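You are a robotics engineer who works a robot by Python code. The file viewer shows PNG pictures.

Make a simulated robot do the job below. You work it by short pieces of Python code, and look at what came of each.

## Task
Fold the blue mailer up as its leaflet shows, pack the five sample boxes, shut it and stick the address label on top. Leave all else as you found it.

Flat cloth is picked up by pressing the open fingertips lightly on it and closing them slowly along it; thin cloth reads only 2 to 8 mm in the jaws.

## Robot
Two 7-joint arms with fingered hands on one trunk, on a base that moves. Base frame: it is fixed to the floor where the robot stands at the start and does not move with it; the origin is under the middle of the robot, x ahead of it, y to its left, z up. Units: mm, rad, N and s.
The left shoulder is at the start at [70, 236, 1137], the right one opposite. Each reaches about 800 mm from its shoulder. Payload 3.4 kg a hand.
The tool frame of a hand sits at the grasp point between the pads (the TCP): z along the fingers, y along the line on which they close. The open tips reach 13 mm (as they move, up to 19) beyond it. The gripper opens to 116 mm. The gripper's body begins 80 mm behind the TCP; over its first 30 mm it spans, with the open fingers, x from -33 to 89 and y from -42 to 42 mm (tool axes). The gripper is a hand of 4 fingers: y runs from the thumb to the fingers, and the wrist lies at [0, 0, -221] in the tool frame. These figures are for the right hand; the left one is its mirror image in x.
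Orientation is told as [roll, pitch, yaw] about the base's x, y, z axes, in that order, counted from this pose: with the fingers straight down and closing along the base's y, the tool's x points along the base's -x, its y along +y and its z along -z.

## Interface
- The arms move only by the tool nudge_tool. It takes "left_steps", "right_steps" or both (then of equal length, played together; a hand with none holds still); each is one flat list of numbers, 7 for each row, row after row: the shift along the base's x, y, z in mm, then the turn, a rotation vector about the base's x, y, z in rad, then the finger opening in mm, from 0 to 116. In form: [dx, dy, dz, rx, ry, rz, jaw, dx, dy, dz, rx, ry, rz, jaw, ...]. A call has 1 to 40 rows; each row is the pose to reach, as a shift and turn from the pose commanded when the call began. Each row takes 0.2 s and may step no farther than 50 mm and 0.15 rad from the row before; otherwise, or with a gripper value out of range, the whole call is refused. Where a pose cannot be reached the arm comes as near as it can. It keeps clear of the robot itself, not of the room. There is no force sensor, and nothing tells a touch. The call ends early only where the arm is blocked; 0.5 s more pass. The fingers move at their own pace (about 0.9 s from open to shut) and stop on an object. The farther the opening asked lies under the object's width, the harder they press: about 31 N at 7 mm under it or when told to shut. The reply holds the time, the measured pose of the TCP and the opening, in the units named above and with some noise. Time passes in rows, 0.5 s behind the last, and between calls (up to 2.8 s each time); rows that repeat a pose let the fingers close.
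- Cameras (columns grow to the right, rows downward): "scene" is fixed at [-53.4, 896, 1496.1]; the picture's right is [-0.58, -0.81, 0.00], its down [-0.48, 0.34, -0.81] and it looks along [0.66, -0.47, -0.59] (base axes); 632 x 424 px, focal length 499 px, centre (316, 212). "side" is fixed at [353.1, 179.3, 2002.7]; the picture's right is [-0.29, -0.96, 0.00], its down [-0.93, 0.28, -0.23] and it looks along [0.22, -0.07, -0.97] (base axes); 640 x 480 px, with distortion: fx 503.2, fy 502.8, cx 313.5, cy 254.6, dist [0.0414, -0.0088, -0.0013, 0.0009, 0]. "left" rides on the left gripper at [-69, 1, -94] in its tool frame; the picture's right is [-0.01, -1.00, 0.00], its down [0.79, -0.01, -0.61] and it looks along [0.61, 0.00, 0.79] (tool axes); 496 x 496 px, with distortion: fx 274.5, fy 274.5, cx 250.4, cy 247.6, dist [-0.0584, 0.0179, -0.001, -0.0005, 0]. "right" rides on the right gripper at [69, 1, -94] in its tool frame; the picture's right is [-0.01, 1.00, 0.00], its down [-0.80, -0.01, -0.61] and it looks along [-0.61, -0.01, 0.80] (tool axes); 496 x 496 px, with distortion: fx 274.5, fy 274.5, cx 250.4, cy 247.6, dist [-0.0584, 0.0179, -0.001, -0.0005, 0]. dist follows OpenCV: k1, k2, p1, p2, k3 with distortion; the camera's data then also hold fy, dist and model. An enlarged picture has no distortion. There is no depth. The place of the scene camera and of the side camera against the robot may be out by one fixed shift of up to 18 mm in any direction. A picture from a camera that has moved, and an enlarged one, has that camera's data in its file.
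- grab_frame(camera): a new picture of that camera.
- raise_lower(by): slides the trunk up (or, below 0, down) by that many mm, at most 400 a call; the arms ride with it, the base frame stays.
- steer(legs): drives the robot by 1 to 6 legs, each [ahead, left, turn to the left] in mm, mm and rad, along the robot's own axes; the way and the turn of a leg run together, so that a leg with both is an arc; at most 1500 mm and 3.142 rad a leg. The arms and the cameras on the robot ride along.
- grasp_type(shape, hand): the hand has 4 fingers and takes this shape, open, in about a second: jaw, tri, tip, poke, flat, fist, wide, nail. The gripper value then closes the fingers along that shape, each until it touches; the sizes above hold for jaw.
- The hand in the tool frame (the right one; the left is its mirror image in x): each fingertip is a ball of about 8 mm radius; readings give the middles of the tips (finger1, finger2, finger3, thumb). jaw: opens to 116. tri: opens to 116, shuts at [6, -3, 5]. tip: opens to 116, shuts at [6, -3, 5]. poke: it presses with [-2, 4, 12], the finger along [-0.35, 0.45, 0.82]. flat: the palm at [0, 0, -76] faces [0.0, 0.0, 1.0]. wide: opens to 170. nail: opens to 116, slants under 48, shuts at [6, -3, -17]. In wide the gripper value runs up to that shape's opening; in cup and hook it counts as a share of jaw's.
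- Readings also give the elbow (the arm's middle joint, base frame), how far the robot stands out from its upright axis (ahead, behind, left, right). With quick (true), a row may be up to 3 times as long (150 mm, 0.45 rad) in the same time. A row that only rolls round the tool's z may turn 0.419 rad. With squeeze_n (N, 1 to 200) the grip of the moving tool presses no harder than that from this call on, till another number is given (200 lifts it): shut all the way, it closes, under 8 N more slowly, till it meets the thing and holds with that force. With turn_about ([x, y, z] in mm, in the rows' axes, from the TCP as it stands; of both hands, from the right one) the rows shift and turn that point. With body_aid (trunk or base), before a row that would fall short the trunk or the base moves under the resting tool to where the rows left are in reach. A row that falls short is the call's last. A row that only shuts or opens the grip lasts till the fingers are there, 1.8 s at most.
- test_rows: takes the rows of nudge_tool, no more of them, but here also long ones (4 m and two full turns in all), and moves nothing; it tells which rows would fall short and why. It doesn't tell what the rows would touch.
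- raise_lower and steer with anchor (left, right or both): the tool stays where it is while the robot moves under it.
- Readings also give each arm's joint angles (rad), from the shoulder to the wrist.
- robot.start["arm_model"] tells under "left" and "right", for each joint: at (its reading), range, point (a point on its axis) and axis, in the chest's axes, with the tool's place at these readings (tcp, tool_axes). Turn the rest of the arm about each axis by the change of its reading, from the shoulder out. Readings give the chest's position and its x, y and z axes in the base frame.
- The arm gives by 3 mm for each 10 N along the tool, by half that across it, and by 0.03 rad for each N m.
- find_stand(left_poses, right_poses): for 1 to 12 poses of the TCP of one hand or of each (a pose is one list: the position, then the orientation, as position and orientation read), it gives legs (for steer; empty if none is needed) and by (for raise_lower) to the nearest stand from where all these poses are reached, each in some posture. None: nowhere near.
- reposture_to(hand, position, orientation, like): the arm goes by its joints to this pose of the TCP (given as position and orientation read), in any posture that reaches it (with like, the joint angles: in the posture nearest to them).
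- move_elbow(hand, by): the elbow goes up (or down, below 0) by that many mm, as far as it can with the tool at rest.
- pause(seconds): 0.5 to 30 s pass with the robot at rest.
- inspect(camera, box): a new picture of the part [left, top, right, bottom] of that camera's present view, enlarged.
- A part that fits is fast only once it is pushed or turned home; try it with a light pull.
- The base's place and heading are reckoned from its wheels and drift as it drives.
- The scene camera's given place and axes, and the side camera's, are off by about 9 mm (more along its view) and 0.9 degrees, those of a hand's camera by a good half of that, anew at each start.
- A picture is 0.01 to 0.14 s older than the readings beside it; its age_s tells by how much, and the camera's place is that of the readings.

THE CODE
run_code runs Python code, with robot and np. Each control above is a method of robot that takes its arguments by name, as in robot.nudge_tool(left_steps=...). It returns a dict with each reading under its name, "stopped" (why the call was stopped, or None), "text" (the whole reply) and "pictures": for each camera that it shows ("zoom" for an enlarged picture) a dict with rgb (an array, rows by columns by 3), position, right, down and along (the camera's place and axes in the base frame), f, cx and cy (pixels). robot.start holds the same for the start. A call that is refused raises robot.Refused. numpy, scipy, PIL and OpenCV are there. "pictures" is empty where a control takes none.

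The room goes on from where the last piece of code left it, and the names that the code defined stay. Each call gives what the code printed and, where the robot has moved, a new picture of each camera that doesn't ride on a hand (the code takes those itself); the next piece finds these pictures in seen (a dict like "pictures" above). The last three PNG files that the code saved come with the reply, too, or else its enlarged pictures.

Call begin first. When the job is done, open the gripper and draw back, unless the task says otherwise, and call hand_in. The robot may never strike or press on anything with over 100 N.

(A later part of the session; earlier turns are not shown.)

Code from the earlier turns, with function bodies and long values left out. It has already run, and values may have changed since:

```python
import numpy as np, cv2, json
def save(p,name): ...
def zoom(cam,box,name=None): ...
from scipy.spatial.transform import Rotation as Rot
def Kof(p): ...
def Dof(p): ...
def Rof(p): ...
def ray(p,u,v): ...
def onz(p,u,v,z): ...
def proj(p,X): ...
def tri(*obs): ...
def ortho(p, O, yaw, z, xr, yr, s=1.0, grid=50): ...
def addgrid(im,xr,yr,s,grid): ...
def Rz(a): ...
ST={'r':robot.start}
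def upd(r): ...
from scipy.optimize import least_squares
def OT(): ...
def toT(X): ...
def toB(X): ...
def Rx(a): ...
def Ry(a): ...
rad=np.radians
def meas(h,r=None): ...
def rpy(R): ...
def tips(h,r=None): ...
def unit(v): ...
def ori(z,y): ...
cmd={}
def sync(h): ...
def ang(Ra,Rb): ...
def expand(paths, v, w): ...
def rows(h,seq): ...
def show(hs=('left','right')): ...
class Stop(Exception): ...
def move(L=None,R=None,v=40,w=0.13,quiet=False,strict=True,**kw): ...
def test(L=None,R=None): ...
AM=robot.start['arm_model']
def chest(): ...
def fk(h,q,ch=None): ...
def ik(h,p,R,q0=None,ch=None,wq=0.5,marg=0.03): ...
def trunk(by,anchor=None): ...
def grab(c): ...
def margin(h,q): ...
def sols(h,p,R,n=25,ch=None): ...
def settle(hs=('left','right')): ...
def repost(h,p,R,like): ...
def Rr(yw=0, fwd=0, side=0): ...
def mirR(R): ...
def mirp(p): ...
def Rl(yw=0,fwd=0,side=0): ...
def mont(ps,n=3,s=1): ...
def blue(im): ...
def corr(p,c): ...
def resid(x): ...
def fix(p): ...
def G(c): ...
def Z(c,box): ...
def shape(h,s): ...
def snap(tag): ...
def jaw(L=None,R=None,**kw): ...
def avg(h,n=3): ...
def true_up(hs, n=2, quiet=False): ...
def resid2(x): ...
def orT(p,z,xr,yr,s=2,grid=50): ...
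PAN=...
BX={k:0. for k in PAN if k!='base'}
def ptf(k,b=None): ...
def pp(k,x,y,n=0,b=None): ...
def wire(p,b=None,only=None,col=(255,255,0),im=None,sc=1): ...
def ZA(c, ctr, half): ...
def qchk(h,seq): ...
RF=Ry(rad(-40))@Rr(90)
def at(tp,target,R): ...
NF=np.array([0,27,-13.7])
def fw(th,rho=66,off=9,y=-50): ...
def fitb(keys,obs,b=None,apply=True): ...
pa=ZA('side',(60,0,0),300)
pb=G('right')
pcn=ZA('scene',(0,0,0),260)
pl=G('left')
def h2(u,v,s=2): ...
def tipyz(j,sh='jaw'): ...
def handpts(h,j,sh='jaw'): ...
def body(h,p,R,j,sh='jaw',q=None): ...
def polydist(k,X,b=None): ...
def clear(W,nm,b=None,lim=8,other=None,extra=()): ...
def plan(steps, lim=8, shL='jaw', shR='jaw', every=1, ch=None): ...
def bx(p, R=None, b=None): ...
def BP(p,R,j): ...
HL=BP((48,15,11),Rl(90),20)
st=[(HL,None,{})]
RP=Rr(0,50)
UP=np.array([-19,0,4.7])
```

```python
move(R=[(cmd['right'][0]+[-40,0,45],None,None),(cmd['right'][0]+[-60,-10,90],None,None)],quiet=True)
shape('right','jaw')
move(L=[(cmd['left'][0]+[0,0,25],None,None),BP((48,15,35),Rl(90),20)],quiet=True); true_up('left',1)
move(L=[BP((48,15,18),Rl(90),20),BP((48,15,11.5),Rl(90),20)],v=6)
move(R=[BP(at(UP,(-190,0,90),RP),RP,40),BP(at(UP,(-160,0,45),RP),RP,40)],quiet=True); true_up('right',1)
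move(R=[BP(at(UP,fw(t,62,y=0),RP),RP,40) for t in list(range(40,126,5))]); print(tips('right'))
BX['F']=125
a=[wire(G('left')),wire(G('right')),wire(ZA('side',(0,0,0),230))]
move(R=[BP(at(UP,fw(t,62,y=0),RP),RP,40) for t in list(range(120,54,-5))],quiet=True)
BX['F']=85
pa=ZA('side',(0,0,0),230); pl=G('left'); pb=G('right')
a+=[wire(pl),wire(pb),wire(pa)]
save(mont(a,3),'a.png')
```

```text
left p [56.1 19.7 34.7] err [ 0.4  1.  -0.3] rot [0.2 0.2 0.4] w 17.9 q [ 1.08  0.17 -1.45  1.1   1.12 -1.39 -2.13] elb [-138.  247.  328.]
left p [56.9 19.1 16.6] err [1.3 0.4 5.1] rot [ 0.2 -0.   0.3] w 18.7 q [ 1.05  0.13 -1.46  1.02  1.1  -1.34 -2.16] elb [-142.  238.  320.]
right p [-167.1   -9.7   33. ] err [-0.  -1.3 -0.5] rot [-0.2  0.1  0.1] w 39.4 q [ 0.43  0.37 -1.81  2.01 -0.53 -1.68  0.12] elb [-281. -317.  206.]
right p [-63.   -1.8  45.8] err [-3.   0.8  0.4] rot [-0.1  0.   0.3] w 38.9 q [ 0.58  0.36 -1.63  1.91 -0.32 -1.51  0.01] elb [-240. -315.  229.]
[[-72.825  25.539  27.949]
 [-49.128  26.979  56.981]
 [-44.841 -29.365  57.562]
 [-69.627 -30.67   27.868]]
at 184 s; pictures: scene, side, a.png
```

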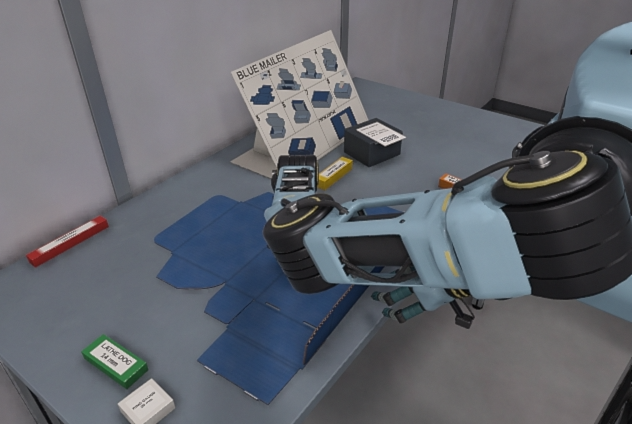

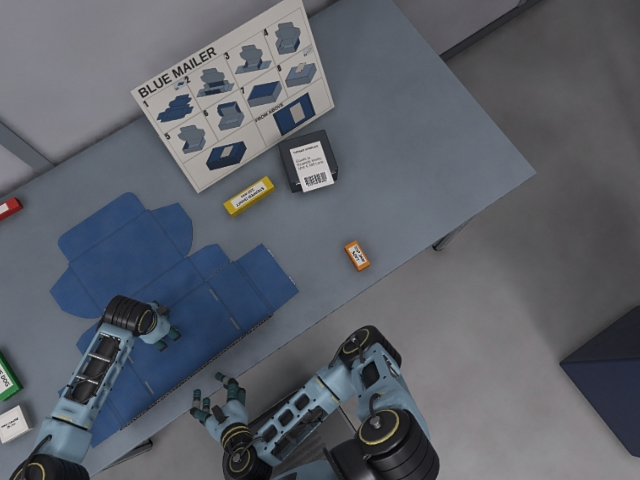

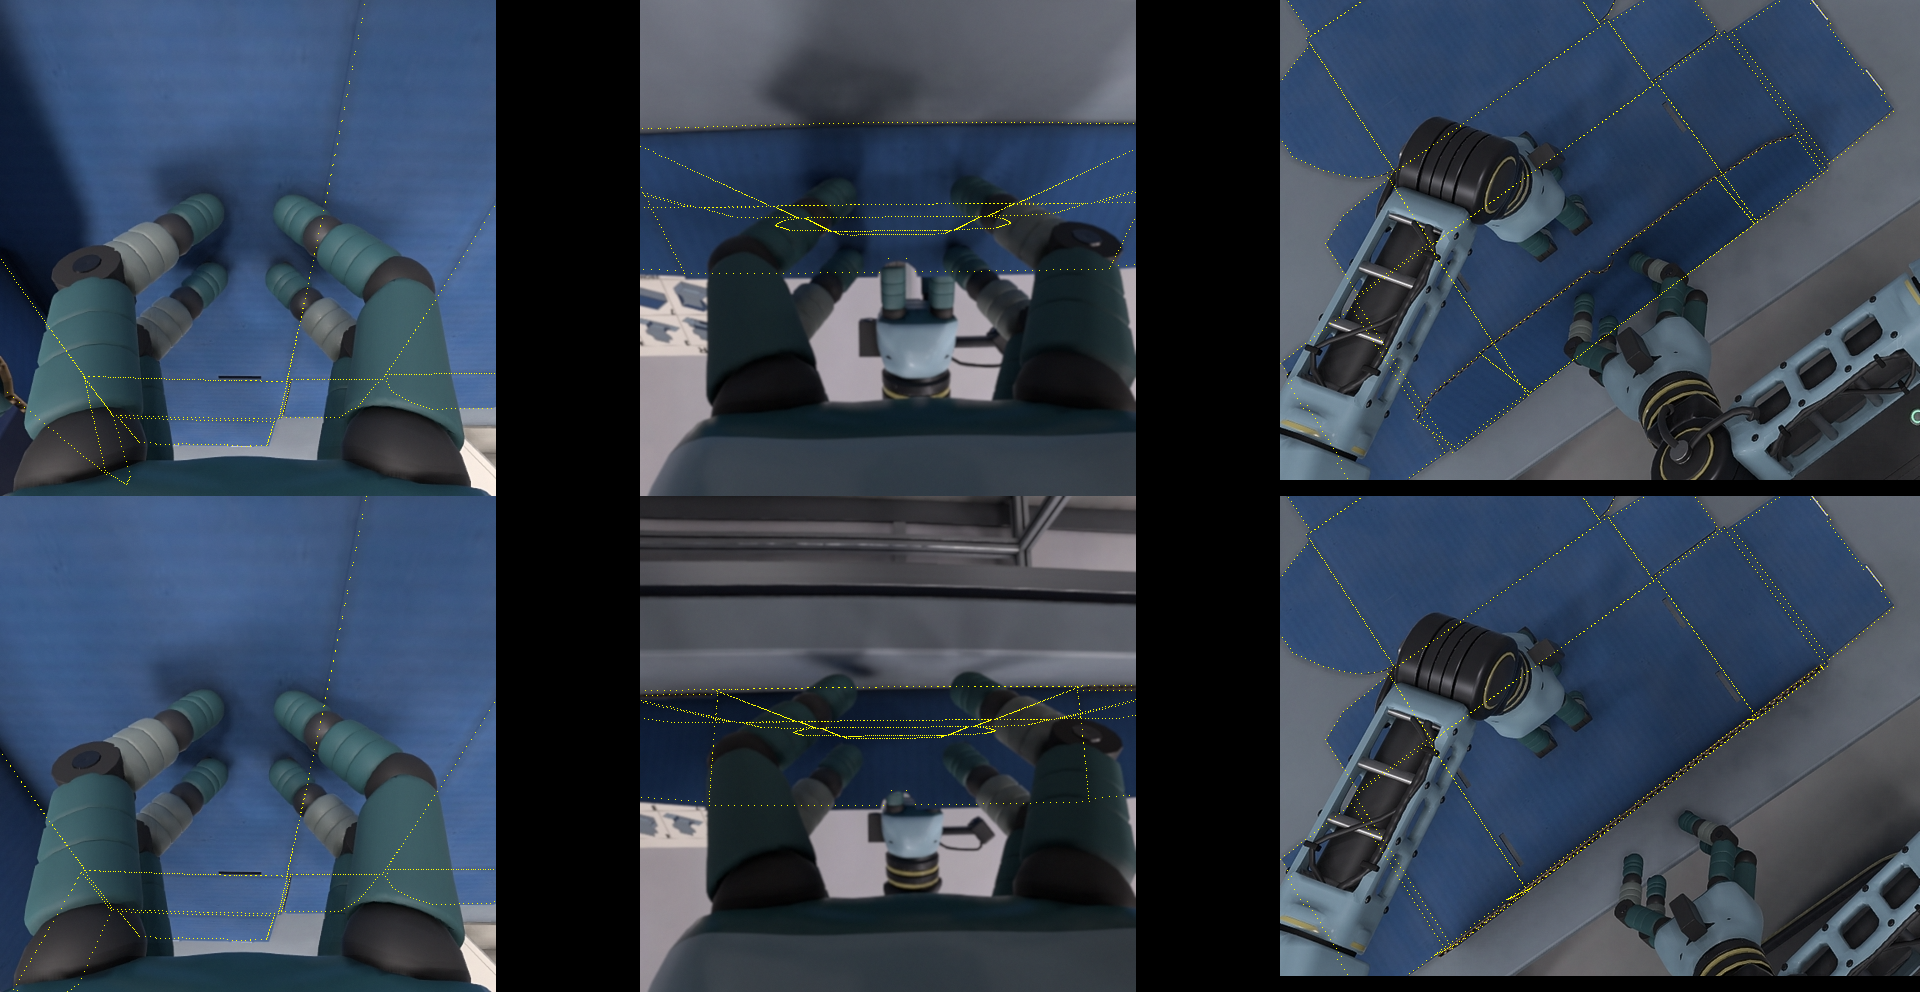

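```python
_hp=handpts
def handpts(h,j,sh='jaw'):
    P,nm=_hp(h,j,sh); m=1 if h=='right' else -1
    return np.vstack([P,[-36*m,0,-122,16]]),nm+['palm']
move(R=[BP(at(UP,(-170,0,70),RP),RP,40),BP((-140,-60,170),Rr(45,20),60),BP((-81,-60,170),Rr(90,0),60)],quiet=True)
move(L=[(cmd['left'][0]+[0,0,60],None,None),BP((0,230,170),Rl(90,10),116)],quiet=True); true_up(('left','right'),1)
pl=G('left'); pb=G('right')
save(mont([wire(pl,sc=1.6),wire(pb,sc=1.6)],2),'a.png')
```

```text
left p [ -4.4 228.5 170.9] err [-0.4 -2.2  0.9] rot [-0.1 -0.2 -0. ] w 116.0 q [ 1.09  1.1  -1.2   1.92  1.46 -1.44 -2.31] elb [-246.  463.  397.]
right p [-68.8 -62.3 172.3] err [0.4 0.9 2.3] rot [ 0.3 -0.   0.2] w 59.5 q [ 1.2   0.53 -1.39  1.99  1.27 -1.68 -1.8 ] elb [-148. -359.  371.]
at 192 s; pictures: scene, side, a.png
```

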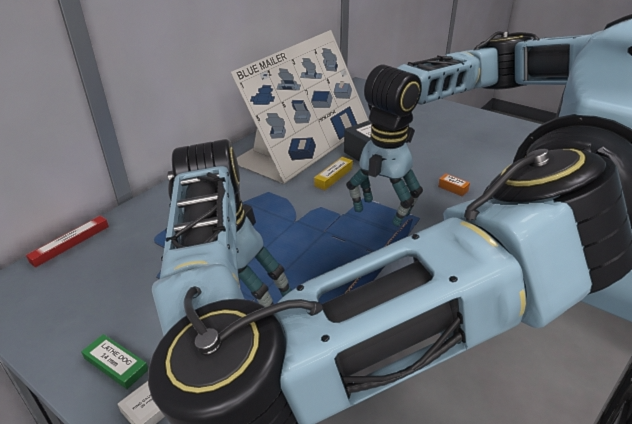

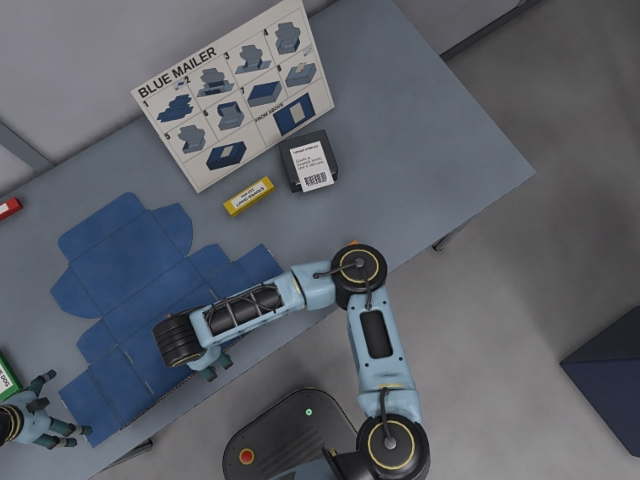

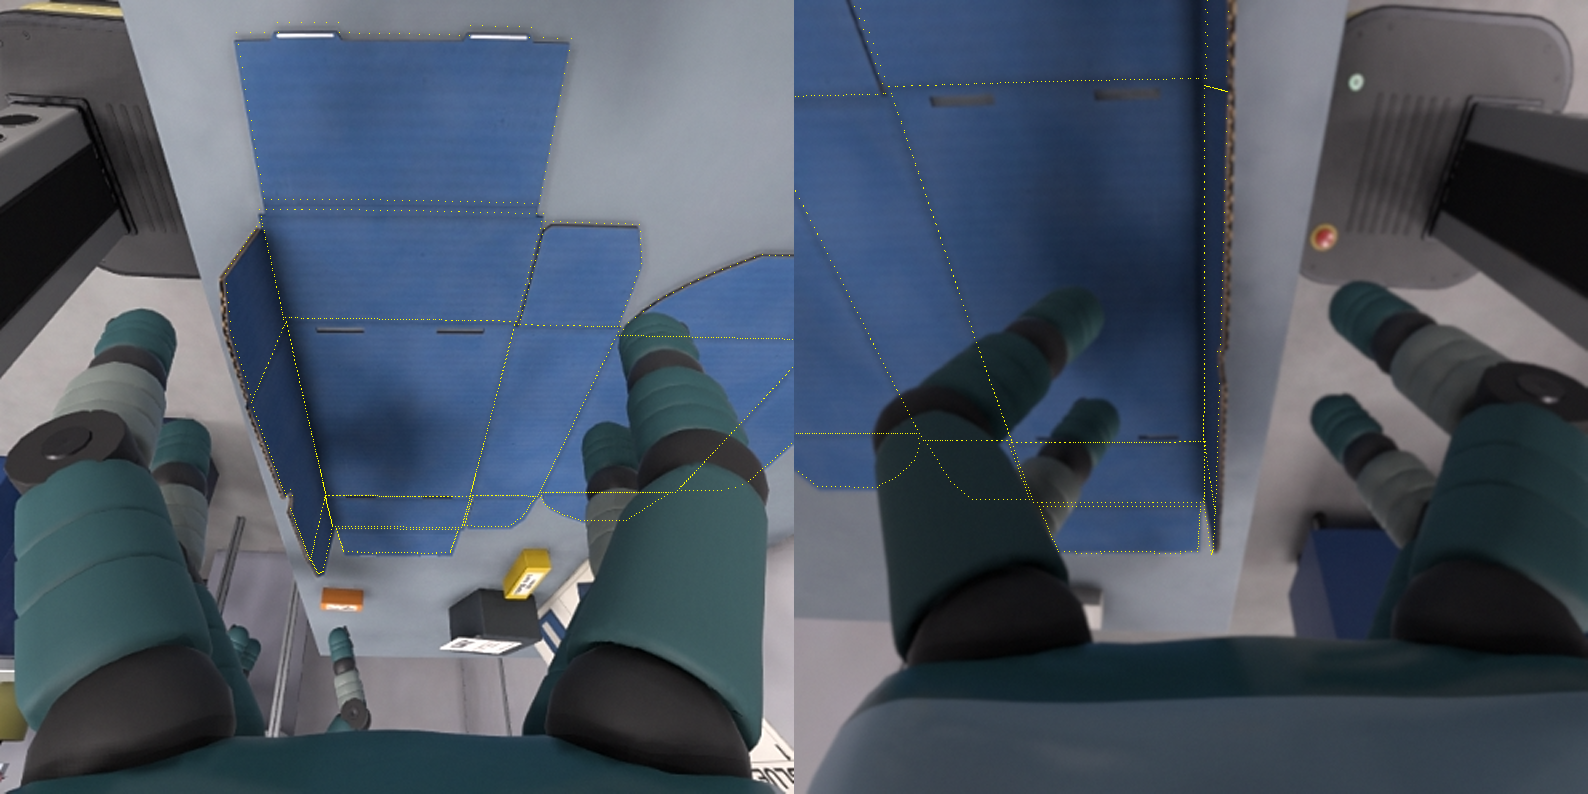

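```python
BX['F']=84
def lidpose(b,X=200,Y=104,n=0,tilt=0,side=1):
    R,t=ptf('L',b); ex,ey,ez=R.T
    z=-side*ey*np.cos(rad(tilt))-ez*np.sin(rad(tilt)); Rt=ori(z,-ez)
    return pp('L',X,side*Y,n,b)-Rt[:,2]*4.5,Rt
c0,C0=chest()
for fwd,dz,psi in ((70,-50,15),(100,-50,15),(100,-30,20)):
    ch=(c0+[fwd,0,dz],C0); print('---',fwd,dz,psi,ch[0]); b=dict(BX); b.update(x=10,y=0,yaw=psi)
    q=np.array(ST['r']['left_joint angles'])
    seq=[BP((200,230,200),ori((0,-.5,-.86),(0,1,0)),116),BP((200,215,80),ori((0,-.985,-.17),(0,0,-1)),116)]
    seq=[bx((150,230,200),Rl(135,20),b),bx((200,230,140),ori((0,-.7,-.7),(0,0,-1)),b),bx((200,215,80),ori((0,-.985,-.17),(0,0,-1)),b)]
    for B_,L_ in ((30,0),(60,0),(90,0),(110,-10),(130,-25)):
        b.update(B=B_,L=L_); seq.append(lidpose(b))
    for p,R in seq:
        q,e=ik('left',p,R,q,ch=ch); print(p.round(0),round(e,1),q.round(2),fk('left',q,ch)[2][3].round(0))
```

```text
--- 70 -50 15 [-379.477   -4.625  405.8  ]
[ 95. 261. 200.] 23.7 [ 0.99  0.91 -0.75  1.63  1.57 -1.89 -2.97] [-143.  433.  322.]
[144. 274. 140.] 148.2 [ 1.9   1.13 -2.54  1.94  0.93 -0.03 -2.97] [-176.  470.  425.]
[148. 259.  80.] 0.0 [ 1.36  0.76 -2.54  0.86  0.74  1.41 -2.44] [-109.  407.  339.]
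[160. 152.  60.] 0.0 [ 1.07  0.63 -2.05  0.79  0.59  1.3  -2.97] [-109.  371.  280.]
[118. 141. 104.] 0.0 [ 0.33  0.76 -0.64  1.3  -0.55  1.08 -2.97] [-219.  406.  214.]
[ 61. 126. 120.] 22.3 [-0.02  0.02  0.32  1.71 -1.57  1.62 -2.97] [-289.  245.  132.]
[ 28. 117. 114.] 58.3 [-0.14  0.06  0.27  1.92 -1.57  1.56 -2.97] [-322.  254.  132.]
[  2. 110. 100.] 84.0 [-0.24  0.12  0.21  2.03 -1.57  1.47 -2.97] [-347.  271.  136.]
--- 100 -50 15 [-349.477   -4.625  405.8  ]
[ 95. 261. 200.] 11.7 [ 0.86  0.94 -0.62  1.74  1.57 -1.92 -2.97] [-132.  442.  309.]
[144. 274. 140.] 146.3 [ 1.9   1.2  -2.54  2.02  0.9  -0.08 -2.97] [-161.  479.  420.]
[148. 259.  80.] 0.0 [ 1.42  0.88 -2.54  1.06  0.67  1.33 -2.51] [-97. 430. 354.]
[160. 152.  60.] 0.0 [ 0.96  0.79 -1.8   1.01  0.38  1.18 -2.97] [-108.  404.  277.]
[118. 141. 104.] 0.0 [ 0.19  0.81 -0.56  1.44 -0.56  1.04 -2.97] [-217.  417.  213.]
[ 61. 126. 120.] 21.7 [-0.11 -0.02  0.36  1.81 -1.57  1.66 -2.97] [-283.  235.  131.]
[ 28. 117. 114.] 59.8 [-0.22  0.01  0.31  2.   -1.57  1.61 -2.97] [-313.  244.  133.]
[  2. 110. 100.] 87.2 [-0.31  0.08  0.25  2.11 -1.57  1.53 -2.97] [-337.  261.  138.]
--- 100 -30 20 [-349.477   -4.625  425.8  ]
[ 72. 267. 200.] 0.0 [ 1.03  1.19 -0.98  1.83  1.75 -1.64 -2.97] [-165.  476.  375.]
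[119. 285. 140.] 129.0 [ 1.85  1.28 -2.54  2.04  0.86 -0.08 -2.97] [-182.  488.  429.]
[124. 270.  80.] 0.0 [ 1.39  0.97 -2.52  1.17  0.7   1.26 -2.61] [-117.  446.  371.]
[146. 165.  60.] 0.0 [ 0.72  0.84 -1.49  1.07  0.22  1.1  -2.97] [-143.  415.  274.]
[105. 150. 104.] 0.0 [ 0.01  0.73 -0.37  1.49 -0.67  1.02 -2.97] [-251.  404.  214.]
[ 49. 130. 119.] 34.8 [-0.21 -0.02  0.35  1.87 -1.57  1.56 -2.97] [-311.  236.  152.]
[ 18. 118. 114.] 73.2 [-0.33  0.07  0.26  2.06 -1.57  1.45 -2.97] [-343.  258.  159.]
[ -7. 109. 100.] 99.4 [-0.44  0.24  0.14  2.17 -1.57  1.24 -2.97] [-367.  299.  174.]
at 192 s; pictures: none, as the robot has not moved
```

```python
def ikm(h,p,R,q0,ch=None):
    # ik that also keeps away from the limits
    rg=np.array(AM[h]['range']); ch=ch or chest(); lo=rg[:,0]+.02;hi=rg[:,1]-.02; q0=np.array(q0,float)
    def f(q):
        a,B,_=fk(h,q,ch); m=np.minimum(q-rg[:,0],rg[:,1]-q)
        return np.r_[a-p,300*Rot.from_matrix(B@R.T).as_rotvec(),0.3*(q-q0),3*np.maximum(0,0.6-m)]
    s=least_squares(f,np.clip(q0,lo+1e-3,hi-1e-3),bounds=(lo,hi),max_nfev=80); return s.x,np.linalg.norm(s.fun[:6])
ch=(c0+[90,0,-50],C0); b=dict(BX); b.update(x=10,y=0,yaw=15)
seq=[bx((200,230,80),ori((0,-.985,-.17),(0,0,-1)),b),bx((200,110,78),ori((0,-.985,-.17),(0,0,-1)),b)]
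for B_,L_ in ((30,0),(60,0),(90,0),(110,-10),(130,-25)):
    b.update(B=B_,L=L_); seq.append(lidpose(b))
for q in ([0.33,0.76,-0.64,1.3,2.5,-1.1,1.5],[1.36,0.76,-2.4,0.9,-2.4,-1.4,0.7]):
    print()
    for p,R in seq:
        q,e=ikm('left',p,R,q,ch=ch); print(p.round(0),round(e,1),q.round(2),fk('left',q,ch)[2][3].round(0))
```

```text
[144. 274.  80.] 0.0 [ 0.37  0.75 -0.35  0.96  2.28 -1.45  1.29] [-189.  410.  223.]
[175. 158.  78.] 0.0 [ 0.4   0.6  -0.45  1.12  2.18 -1.2   1.4 ] [-174.  375.  202.]
[160. 152.  60.] 0.0 [ 0.36  0.47 -0.33  0.95  2.22 -1.34  0.7 ] [-176.  345.  183.]
[118. 141. 104.] 0.0 [ 0.1   0.53 -0.18  1.4   2.16 -1.24  0.37] [-237.  363.  170.]
[ 61. 126. 120.] 0.0 [-0.15  0.5  -0.05  1.7   2.08 -1.2  -0.07] [-298.  360.  163.]
[ 28. 117. 114.] 0.0 [-0.28  0.47 -0.01  1.8   2.05 -1.19 -0.26] [-329.  354.  163.]
[  2. 110. 100.] 0.0 [-0.37  0.44  0.    1.84  2.03 -1.2  -0.4 ] [-352.  347.  164.]

[144. 274.  80.] 0.0 [ 1.28  0.93 -2.26  0.96 -2.67 -1.34  0.74] [-121.  436.  335.]
[175. 158.  78.] 0.0 [ 1.32  0.78 -2.24  1.12 -2.58 -1.07  0.7 ] [-89. 406. 336.]
[160. 152.  60.] 0.0 [ 1.12  0.7  -2.15  0.95 -2.48 -1.26  0.08] [-93. 387. 293.]
[118. 141. 104.] 0.0 [ 1.26  0.94 -2.16  1.4  -2.54 -1.07 -0.52] [-121.  436.  334.]
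[ 61. 126. 120.] 0.0 [ 1.26  1.11 -2.15  1.7  -2.58 -0.93 -1.14] [-157.  464.  347.]
[ 28. 117. 114.] 0.0 [ 1.2   1.16 -2.14  1.8  -2.59 -0.89 -1.39] [-172.  472.  344.]
[  2. 110. 100.] 0.0 [ 1.13  1.17 -2.13  1.84 -2.57 -0.88 -1.57] [-178.  472.  336.]
at 192 s; pictures: none, as the robot has not moved
```

```python
move(L=[((60,370,170),Rl(0,-15),116)],quiet=True); upd(robot.pause(seconds=0.5)); g1=G('left')
move(L=[((130,300,150),Rl(-35,-5),116)],quiet=True); upd(robot.pause(seconds=0.5)); g2=G('left')
move(L=[((20,330,220),Rl(-20,0),116)],quiet=True); upd(robot.pause(seconds=0.5)); g3=G('left')
save(mont([g1,g2],2,1.6),'a.png'); save(mont([g3],1,1.6),'b.png')
```

```text
at 200 s; pictures: scene, side, a.png, b.png
```

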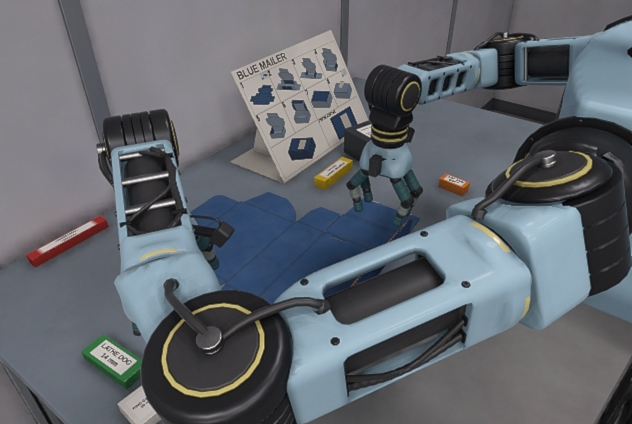

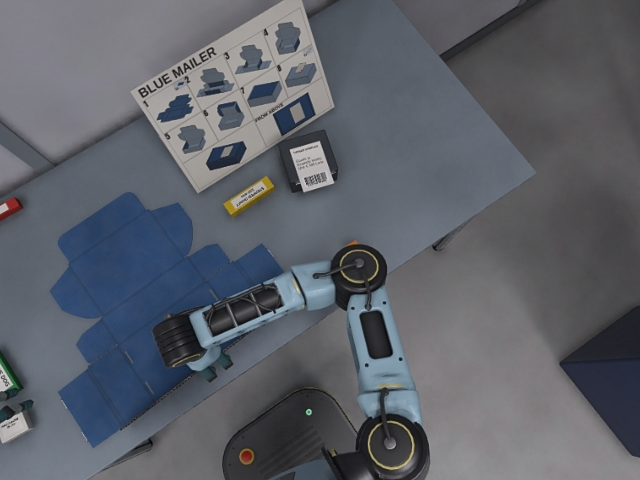

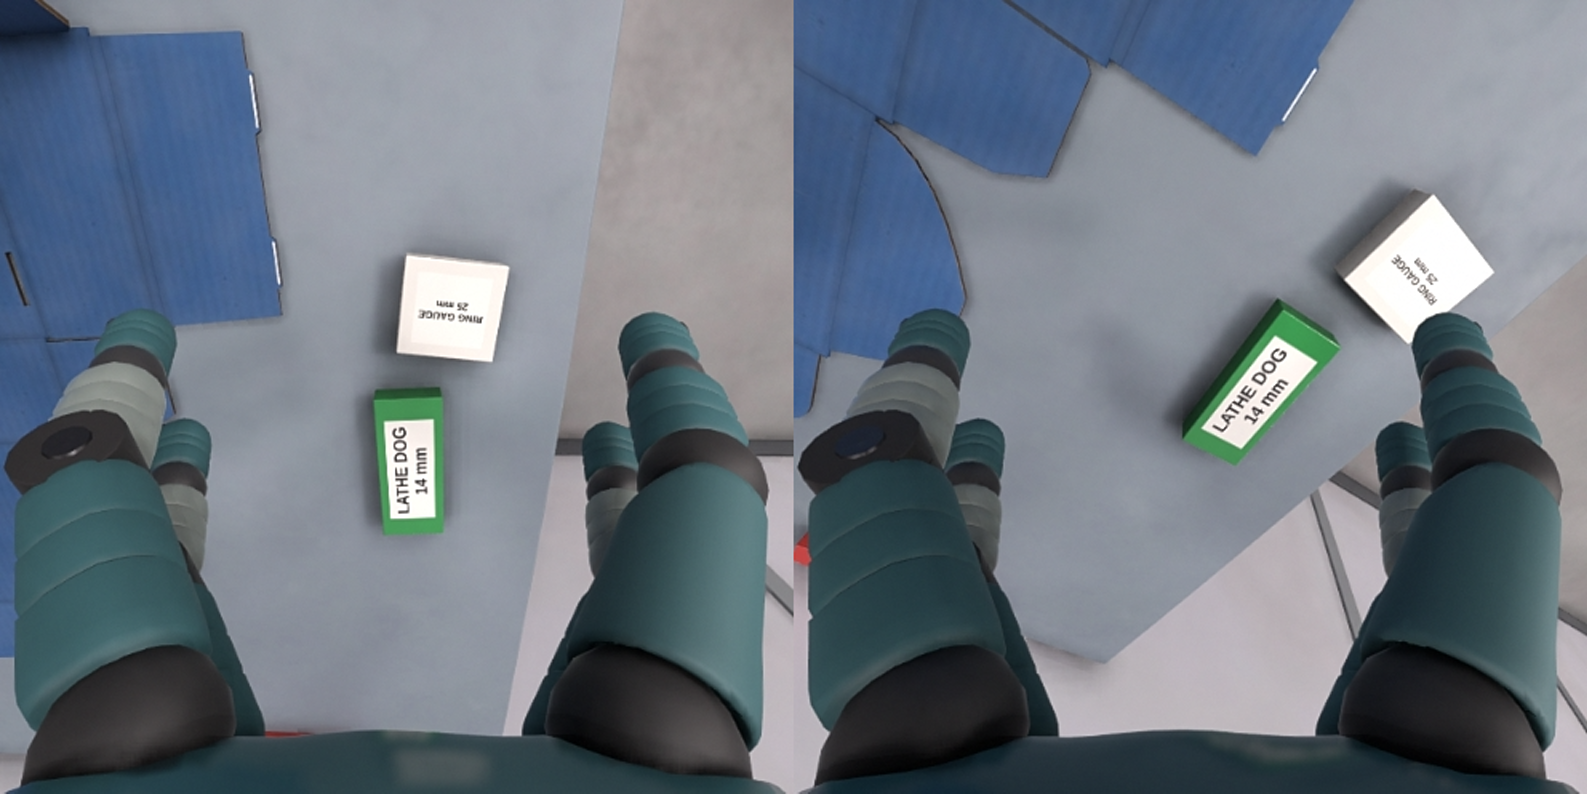

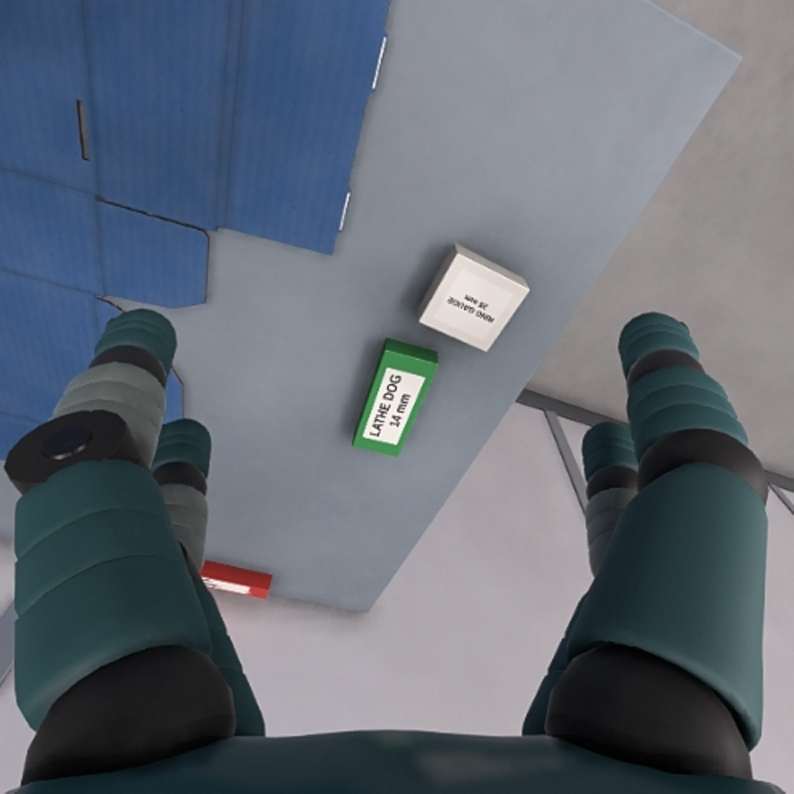

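```python
def triT(*o):
    X,e=tri(*o); return toT(X).round(1),round(float(e),1)
s16=lambda u,v,k=0:h2(u-k*793.6,v,1.6)
for a,b_,c in [((406,256),(1435,198),(455,253)),((509,266),(1494,271),(529,290)),((398,352),(1346,281),(419,320)),((374,398),(1283,310),(386,349)),((443,397),(1341,346),(438,363)),((384,534),(1184,440),(353,447)),((442,532),(1235,465),(399,457))]:
    print(triT((g1,*s16(*a)),(g2,*s16(*b_,1)),(g3,*s16(*c))))
move(L=[((30,300,260),Rl(-20,0),116)],R=[((-60,-200,230),Rr(60,0),60)],quiet=True)
r=upd(robot.steer(legs=[[90,0,0]])); print(r['stopped'],r['robot x, y, heading'])
trunk(-50); settle(); show(); print(chest())
```

```text
(array([ 32.9, 370.1,  19.3]), 1.0)
(array([ 37.4, 429.8,  17.3]), 1.0)
(array([ 89.9, 366.6,  16.7]), 0.7)
(array([123.4, 351.6,  13.9]), 0.9)
(array([121. , 396.1,  13.2]), 1.0)
(array([231.9, 358.4,  17.8]), 0.9)
(array([231.2, 402.6,  15.1]), 1.9)
None [183.9, 342.3, 0.304]
left p [118.7 297.7 211.4] err [0. 0. 0.] rot [0. 0. 0.] w 116.0 q [ 1.26  1.05 -1.09  1.74  1.46 -1.8  -0.56] elb [-136.  455.  370.]
right p [  24.4 -201.8  182.4] err [0. 0. 0.] rot [0. 0. 0.] w 59.5 q [ 1.23  1.   -1.19  2.17  1.46 -1.74 -1.5 ] elb [-133. -461.  358.]
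(array([-358.706,   -4.898,  403.5  ]), array([[ 1.   ,  0.005,  0.003],
       [-0.005,  1.   ,  0.   ],
       [-0.003, -0.   ,  1.   ]]))
at 206 s; pictures: scene, side
```

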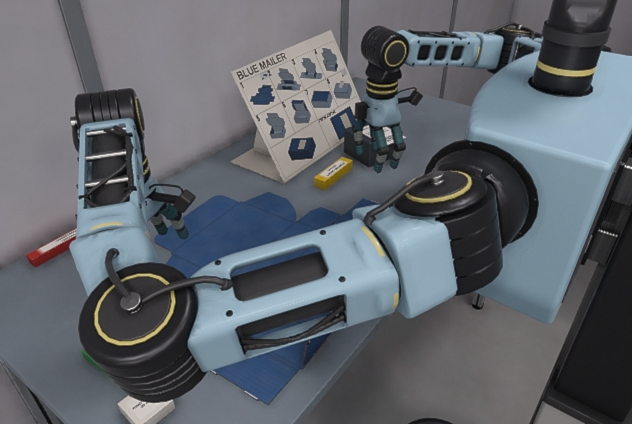

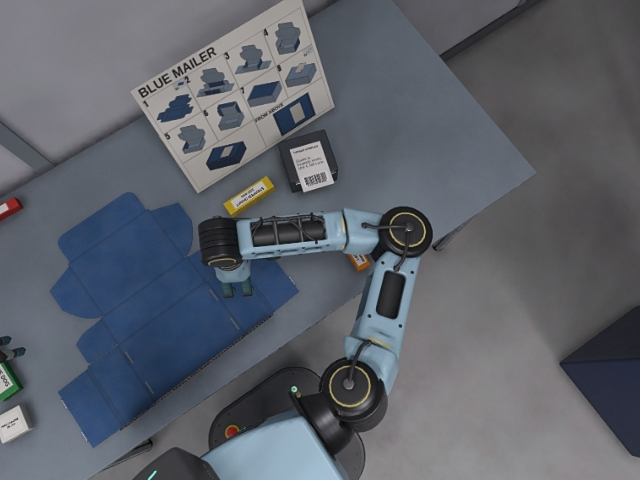

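```python
move(L=[((30,200,190),Rl(20,0),116)],R=[((0,-120,190),Rr(70,0),60)],quiet=True); upd(robot.pause(seconds=0.5))
pl=G('left'); pb=G('right')
save(mont([wire(pl,sc=1.6),wire(pb,sc=1.6)],2),'a.png')
b=dict(BX); b.update(x=10,y=0,yaw=15)
RL0=ori((0,-np.cos(rad(15)),-np.sin(rad(15))),(0,0,-1))
way=[((60,260,200),Rl(-30,0),116),((110,300,190),ori((0.1,-.45,-.89),(1,0,0))@np.eye(3),116),(bx((200,235,130),b=b),bx((0,0,0),RL0,b)[1],116)]
print(Rl(-30,0),way[1][1],way[2][1])
q=np.array(ST['r']['left_joint angles'])
ex=expand({'left':[way[0],way[2]]},60,0.35)['left']
for p,R,j in ex:
    q,e=ikm('left',p,R,q); print(p.round(0),R[:,2].round(1),round(e,1),q.round(2),fk('left',q)[2][3].round(0))
test(L=[way[0],way[2]])
```

```text
[[ 0.866  0.5    0.   ]
 [ 0.5   -0.866  0.   ]
 [ 0.     0.    -1.   ]] [[ 0.     0.995  0.1  ]
 [ 0.892  0.045 -0.449]
 [-0.451  0.089 -0.888]] [[-0.966 -0.067  0.25 ]
 [-0.259  0.25  -0.933]
 [ 0.    -0.966 -0.259]]
[ 40. 220. 193.] [-0. -0. -1.] 0.0 [ 1.94  1.09 -1.94  2.13  1.69 -1.45 -0.62] [-145.  460.  448.]
[ 50. 240. 197.] [-0. -0. -1.] 0.0 [ 1.98  1.12 -1.98  2.09  1.71 -1.45 -0.41] [-153.  465.  450.]
[ 60. 260. 200.] [-0. -0. -1.] 0.0 [ 1.99  1.15 -1.99  2.04  1.71 -1.47 -0.19] [-160.  469.  448.]
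[ 69. 262. 192.] [-0.2 -0.1 -1. ] 0.0 [ 1.94  1.07 -2.    1.82  1.9  -1.5  -0.1 ] [-140.  458.  448.]
[ 78. 264. 184.] [-0.3 -0.2 -0.9] 0.0 [ 1.87  1.01 -2.01  1.6   2.09 -1.54 -0.02] [-124.  447.  441.]
[ 87. 266. 177.] [-0.4 -0.4 -0.8] 0.0 [ 1.78  0.96 -2.01  1.39  2.27 -1.58  0.07] [-111.  439.  428.]
[ 97. 268. 169.] [-0.4 -0.6 -0.7] 0.0 [ 1.6   0.95 -1.86  1.2   2.38 -1.65  0.22] [-106.  436.  400.]
[106. 270. 161.] [-0.4 -0.7 -0.6] 0.0 [ 1.34  0.95 -1.56  1.06  2.39 -1.71  0.44] [-110.  435.  362.]
[115. 273. 153.] [-0.3 -0.8 -0.5] 0.0 [ 1.09  0.94 -1.24  0.99  2.39 -1.72  0.67] [-122.  435.  327.]
[124. 275. 146.] [-0.1 -0.9 -0.4] 0.0 [ 0.84  0.94 -0.91  1.    2.36 -1.66  0.93] [-144.  438.  297.]
[133. 277. 138.] [ 0.1 -1.  -0.3] 0.0 [ 0.57  0.93 -0.58  1.09  2.32 -1.54  1.21] [-174.  440.  268.]
[142. 279. 130.] [ 0.3 -0.9 -0.3] 0.0 [ 0.31  0.9  -0.29  1.24  2.27 -1.36  1.49] [-209.  439.  243.]
left hand would fall short: row 3 (row 3: joint 7 at its end (1 is at the shoulder); short by 14.0 mm and 1.134 rad; another posture of the arm reaches the last pose; with body_aid the robot looks for a place from which the rows are in reach)
left fingertips at the last pose, as now bent (base frame): [[589.0, 787.0, 867.0], [557.0, 766.0, 867.0], [575.0, 738.0, 994.0], [607.0, 758.0, 994.0]]
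at 209 s; pictures: scene, side, a.png
```

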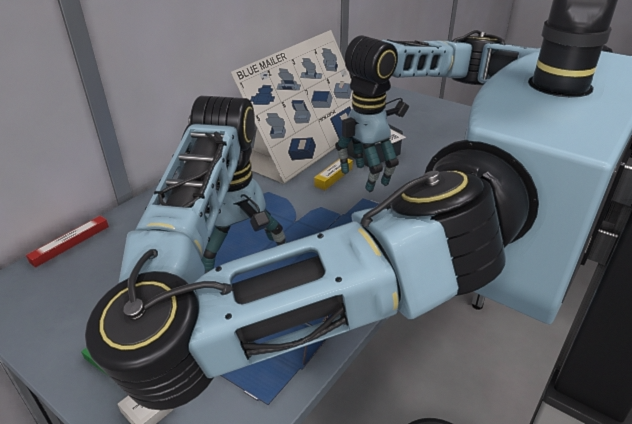

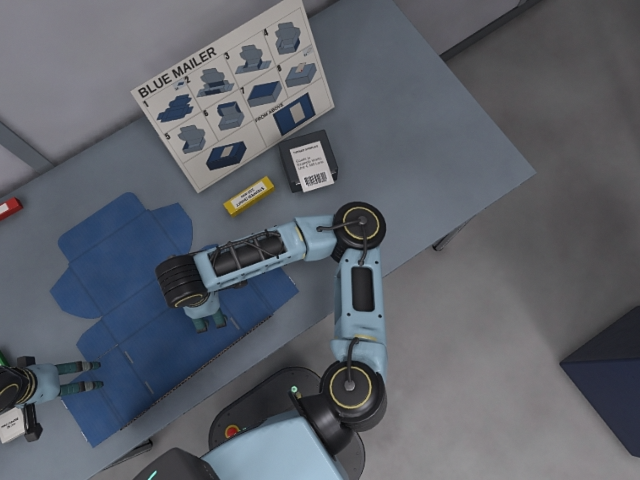

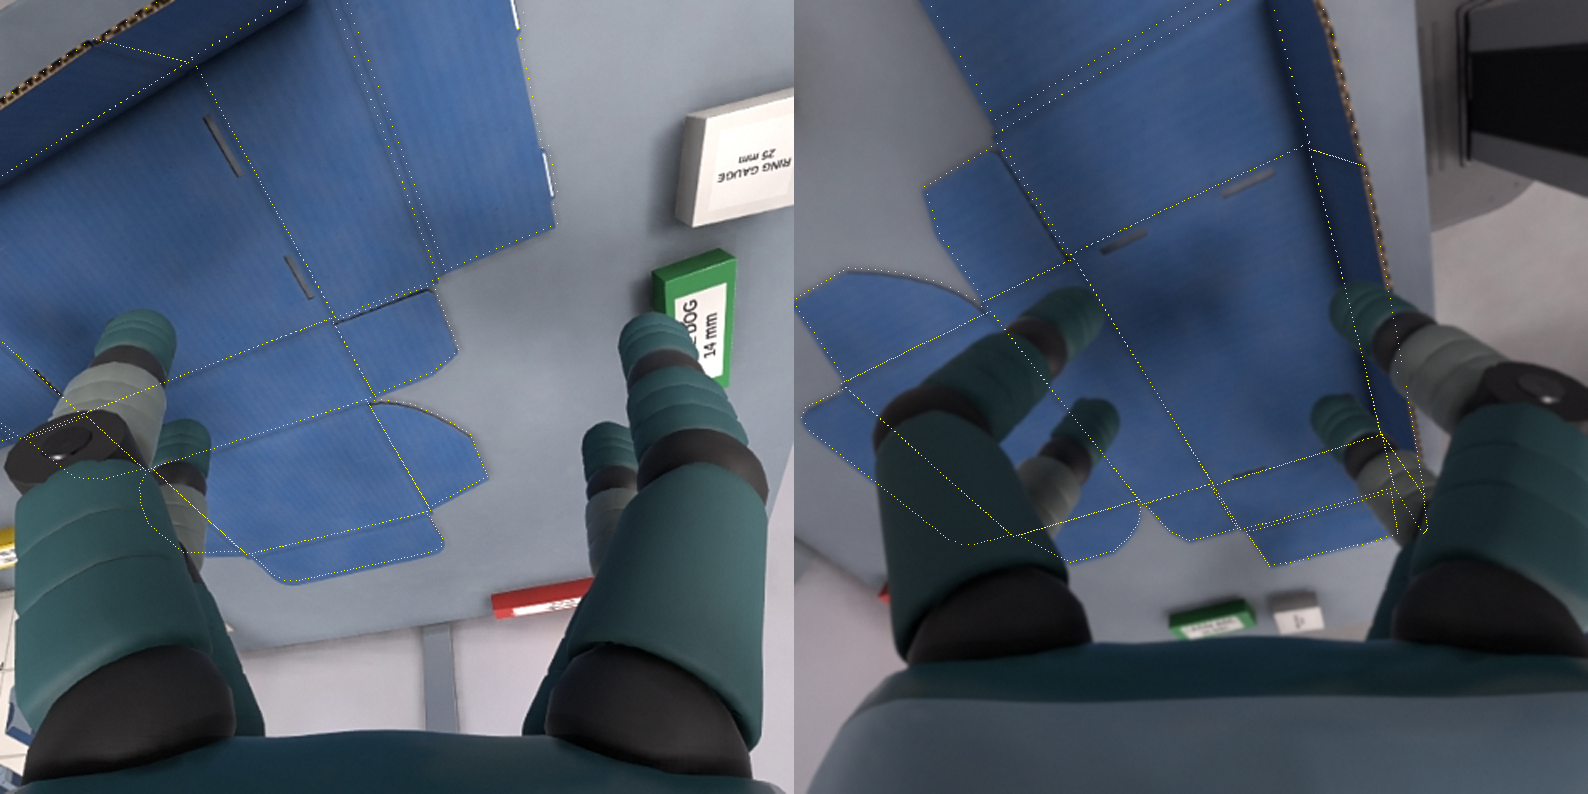

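```python
move(L=[((60,300,200),Rl(-30,0),116)],quiet=True); test(L=[way[2]])
move(R=[BP((-86.5,0,120),Rr(90,0),40)],quiet=True); true_up('right',1)
move(R=[BP((-86.5,0,56),Rr(90,0),40)],v=20,quiet=True)
jaw(R=0,squeeze_n=14); show(('right',)); print(tips('right'))
move(R=[BP((-86,0,62),Rr(90,0),0)],quiet=True)
b0=dict(BX); seq=[]
for f in np.linspace(0,1,8)[1:]:
    BX.update(x=b0['x']+(10-b0['x'])*f,y=b0['y']*(1-f),yaw=b0['yaw']+(15-b0['yaw'])*f); seq.append(BP((-86,0,62),Rr(90,0),0))
move(R=seq)
save(mont([wire(G('right')),wire(ZA('side',(60,0,0),300))],2,1.3),'a.png')
```

```text
every row is in reach
left fingertips at the last pose, as now bent (base frame): [[589.0, 787.0, 867.0], [557.0, 766.0, 867.0], [575.0, 738.0, 994.0], [607.0, 758.0, 994.0]]
right p [-78.5  -3.8 120.8] err [-0.6 -0.3  0.8] rot [-0.2 -0.2  0. ] w 39.1 q [ 1.18  0.33 -1.48  2.15  1.23 -1.74 -1.42] elb [ -45. -305.  302.]
right p [-80.8  -3.3  60.4] err [-2.9  0.3  4.4] rot [-0.3 -0.2  0.2] w 0.1 q [ 1.1   0.34 -1.61  2.09  1.08 -1.62 -1.46] elb [ -57. -308.  279.]
[[-88.385 -22.88   56.069]
 [-89.929  14.793  55.983]
 [-76.948  15.437  57.022]
 [-74.575 -22.692  56.714]]
right p [-74.9 -22.9  65. ] err [-1.8 -0.7  3. ] rot [-0.1 -0.3 -0.1] w 0.1 q [ 1.14  0.42 -1.62  2.14  1.11 -1.6  -1.68] elb [ -57. -326.  294.]
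at 219 s; pictures: scene, side, a.png
```

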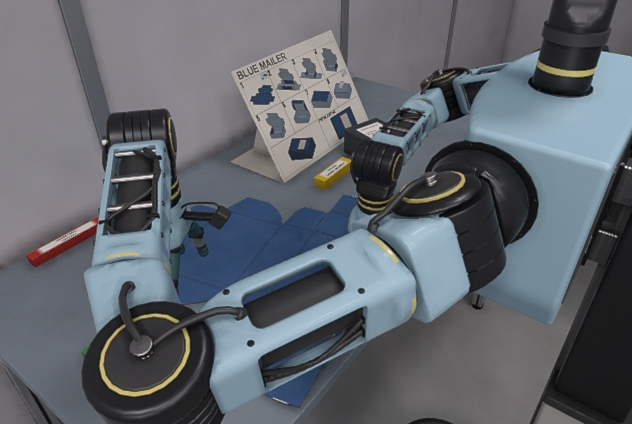

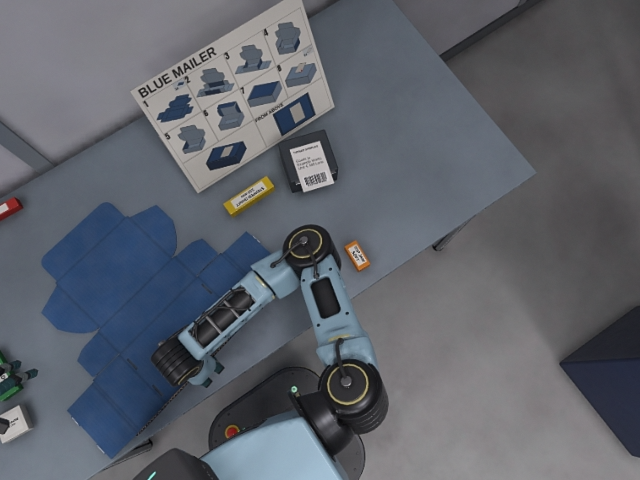

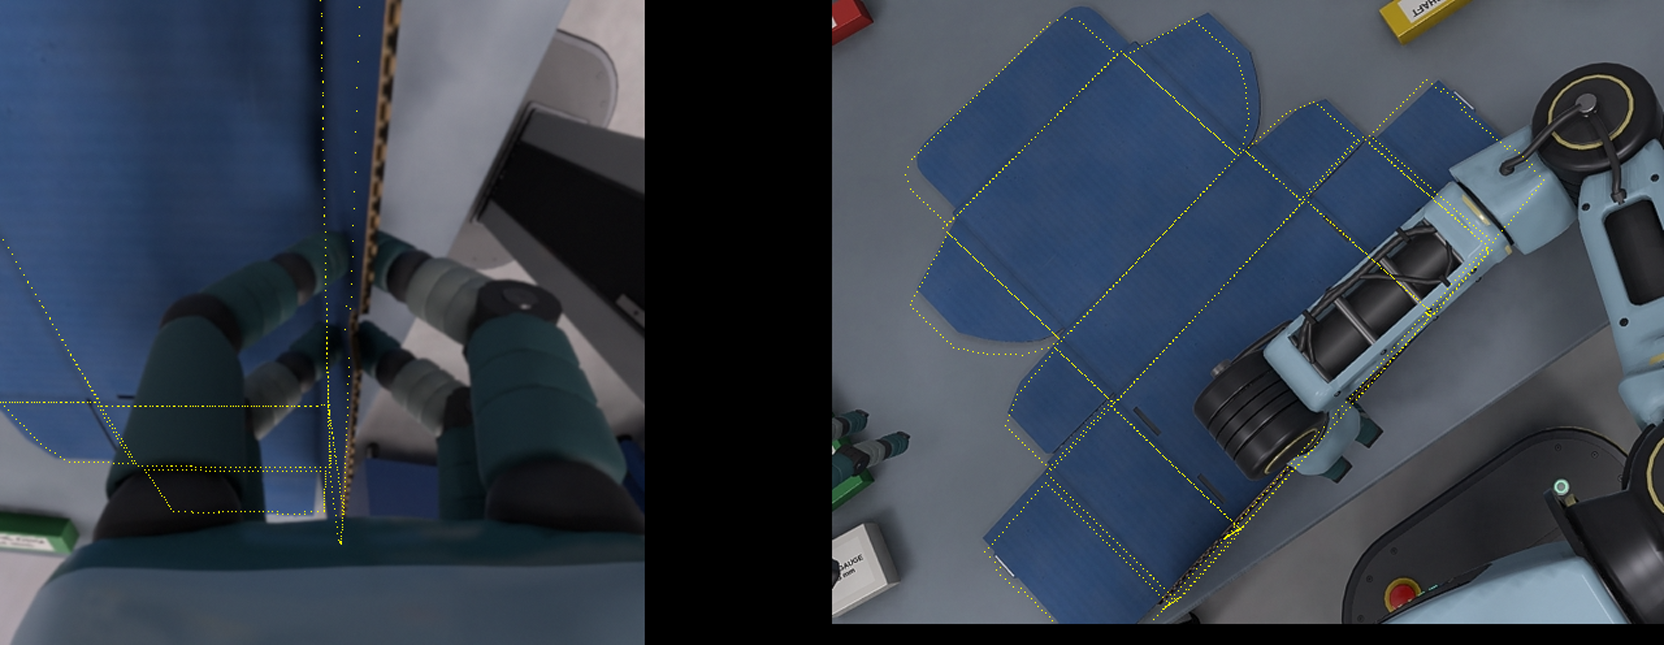

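```python
BX.update(x=8,y=-1,yaw=13.5)
move(L=[BP((200,245,135),RL0,116)]); true_up('left',1)
pR,RR,_=cmd['right']; ax=bx((0,1,0))-bx((0,0,0)); exb=bx((1,0,0))-bx((0,0,0))
seq=[(pR+exb*32*f**1.3+np.array([0,0,125*f]),Rot.from_rotvec(ax*rad(14*f)).as_matrix()@RR,0) for f in np.linspace(0,1,10)[1:]]
move(R=seq); upd(robot.pause(seconds=0.5))
pl=G('left'); pa=ZA('side',(60,0,0),300); pcn=ZA('scene',(100,80,30),260)
save(mont([pl,pcn],2,1.5),'a.png'); save(mont([pa],1,1.5),'b.png')
```

```text
left p [144.7 284.1 134.7] err [-0.6  0.2 -0.3] rot [-0.1 -0.2 -0.2] w 116.0 q [ 0.55  1.06 -0.75  1.19  2.58 -1.29  1.34] elb [-196.  458.  287.]
left p [146.7 283.4 134.1] err [ 1.4 -0.5 -0.9] rot [0.2 0.3 0.2] w 116.0 q [ 0.52  1.05 -0.7   1.19  2.55 -1.29  1.37] elb [-198.  462.  284.]
right p [-45.9 -15.9 188.9] err [-3.9 -1.1  1.9] rot [-0.1 -0.2  0.2] w 0.1 q [ 1.44  0.33 -1.44  1.91  1.72 -1.75 -1.81] elb [ -30. -306.  373.]
at 230 s; pictures: scene, side, a.png, b.png
```

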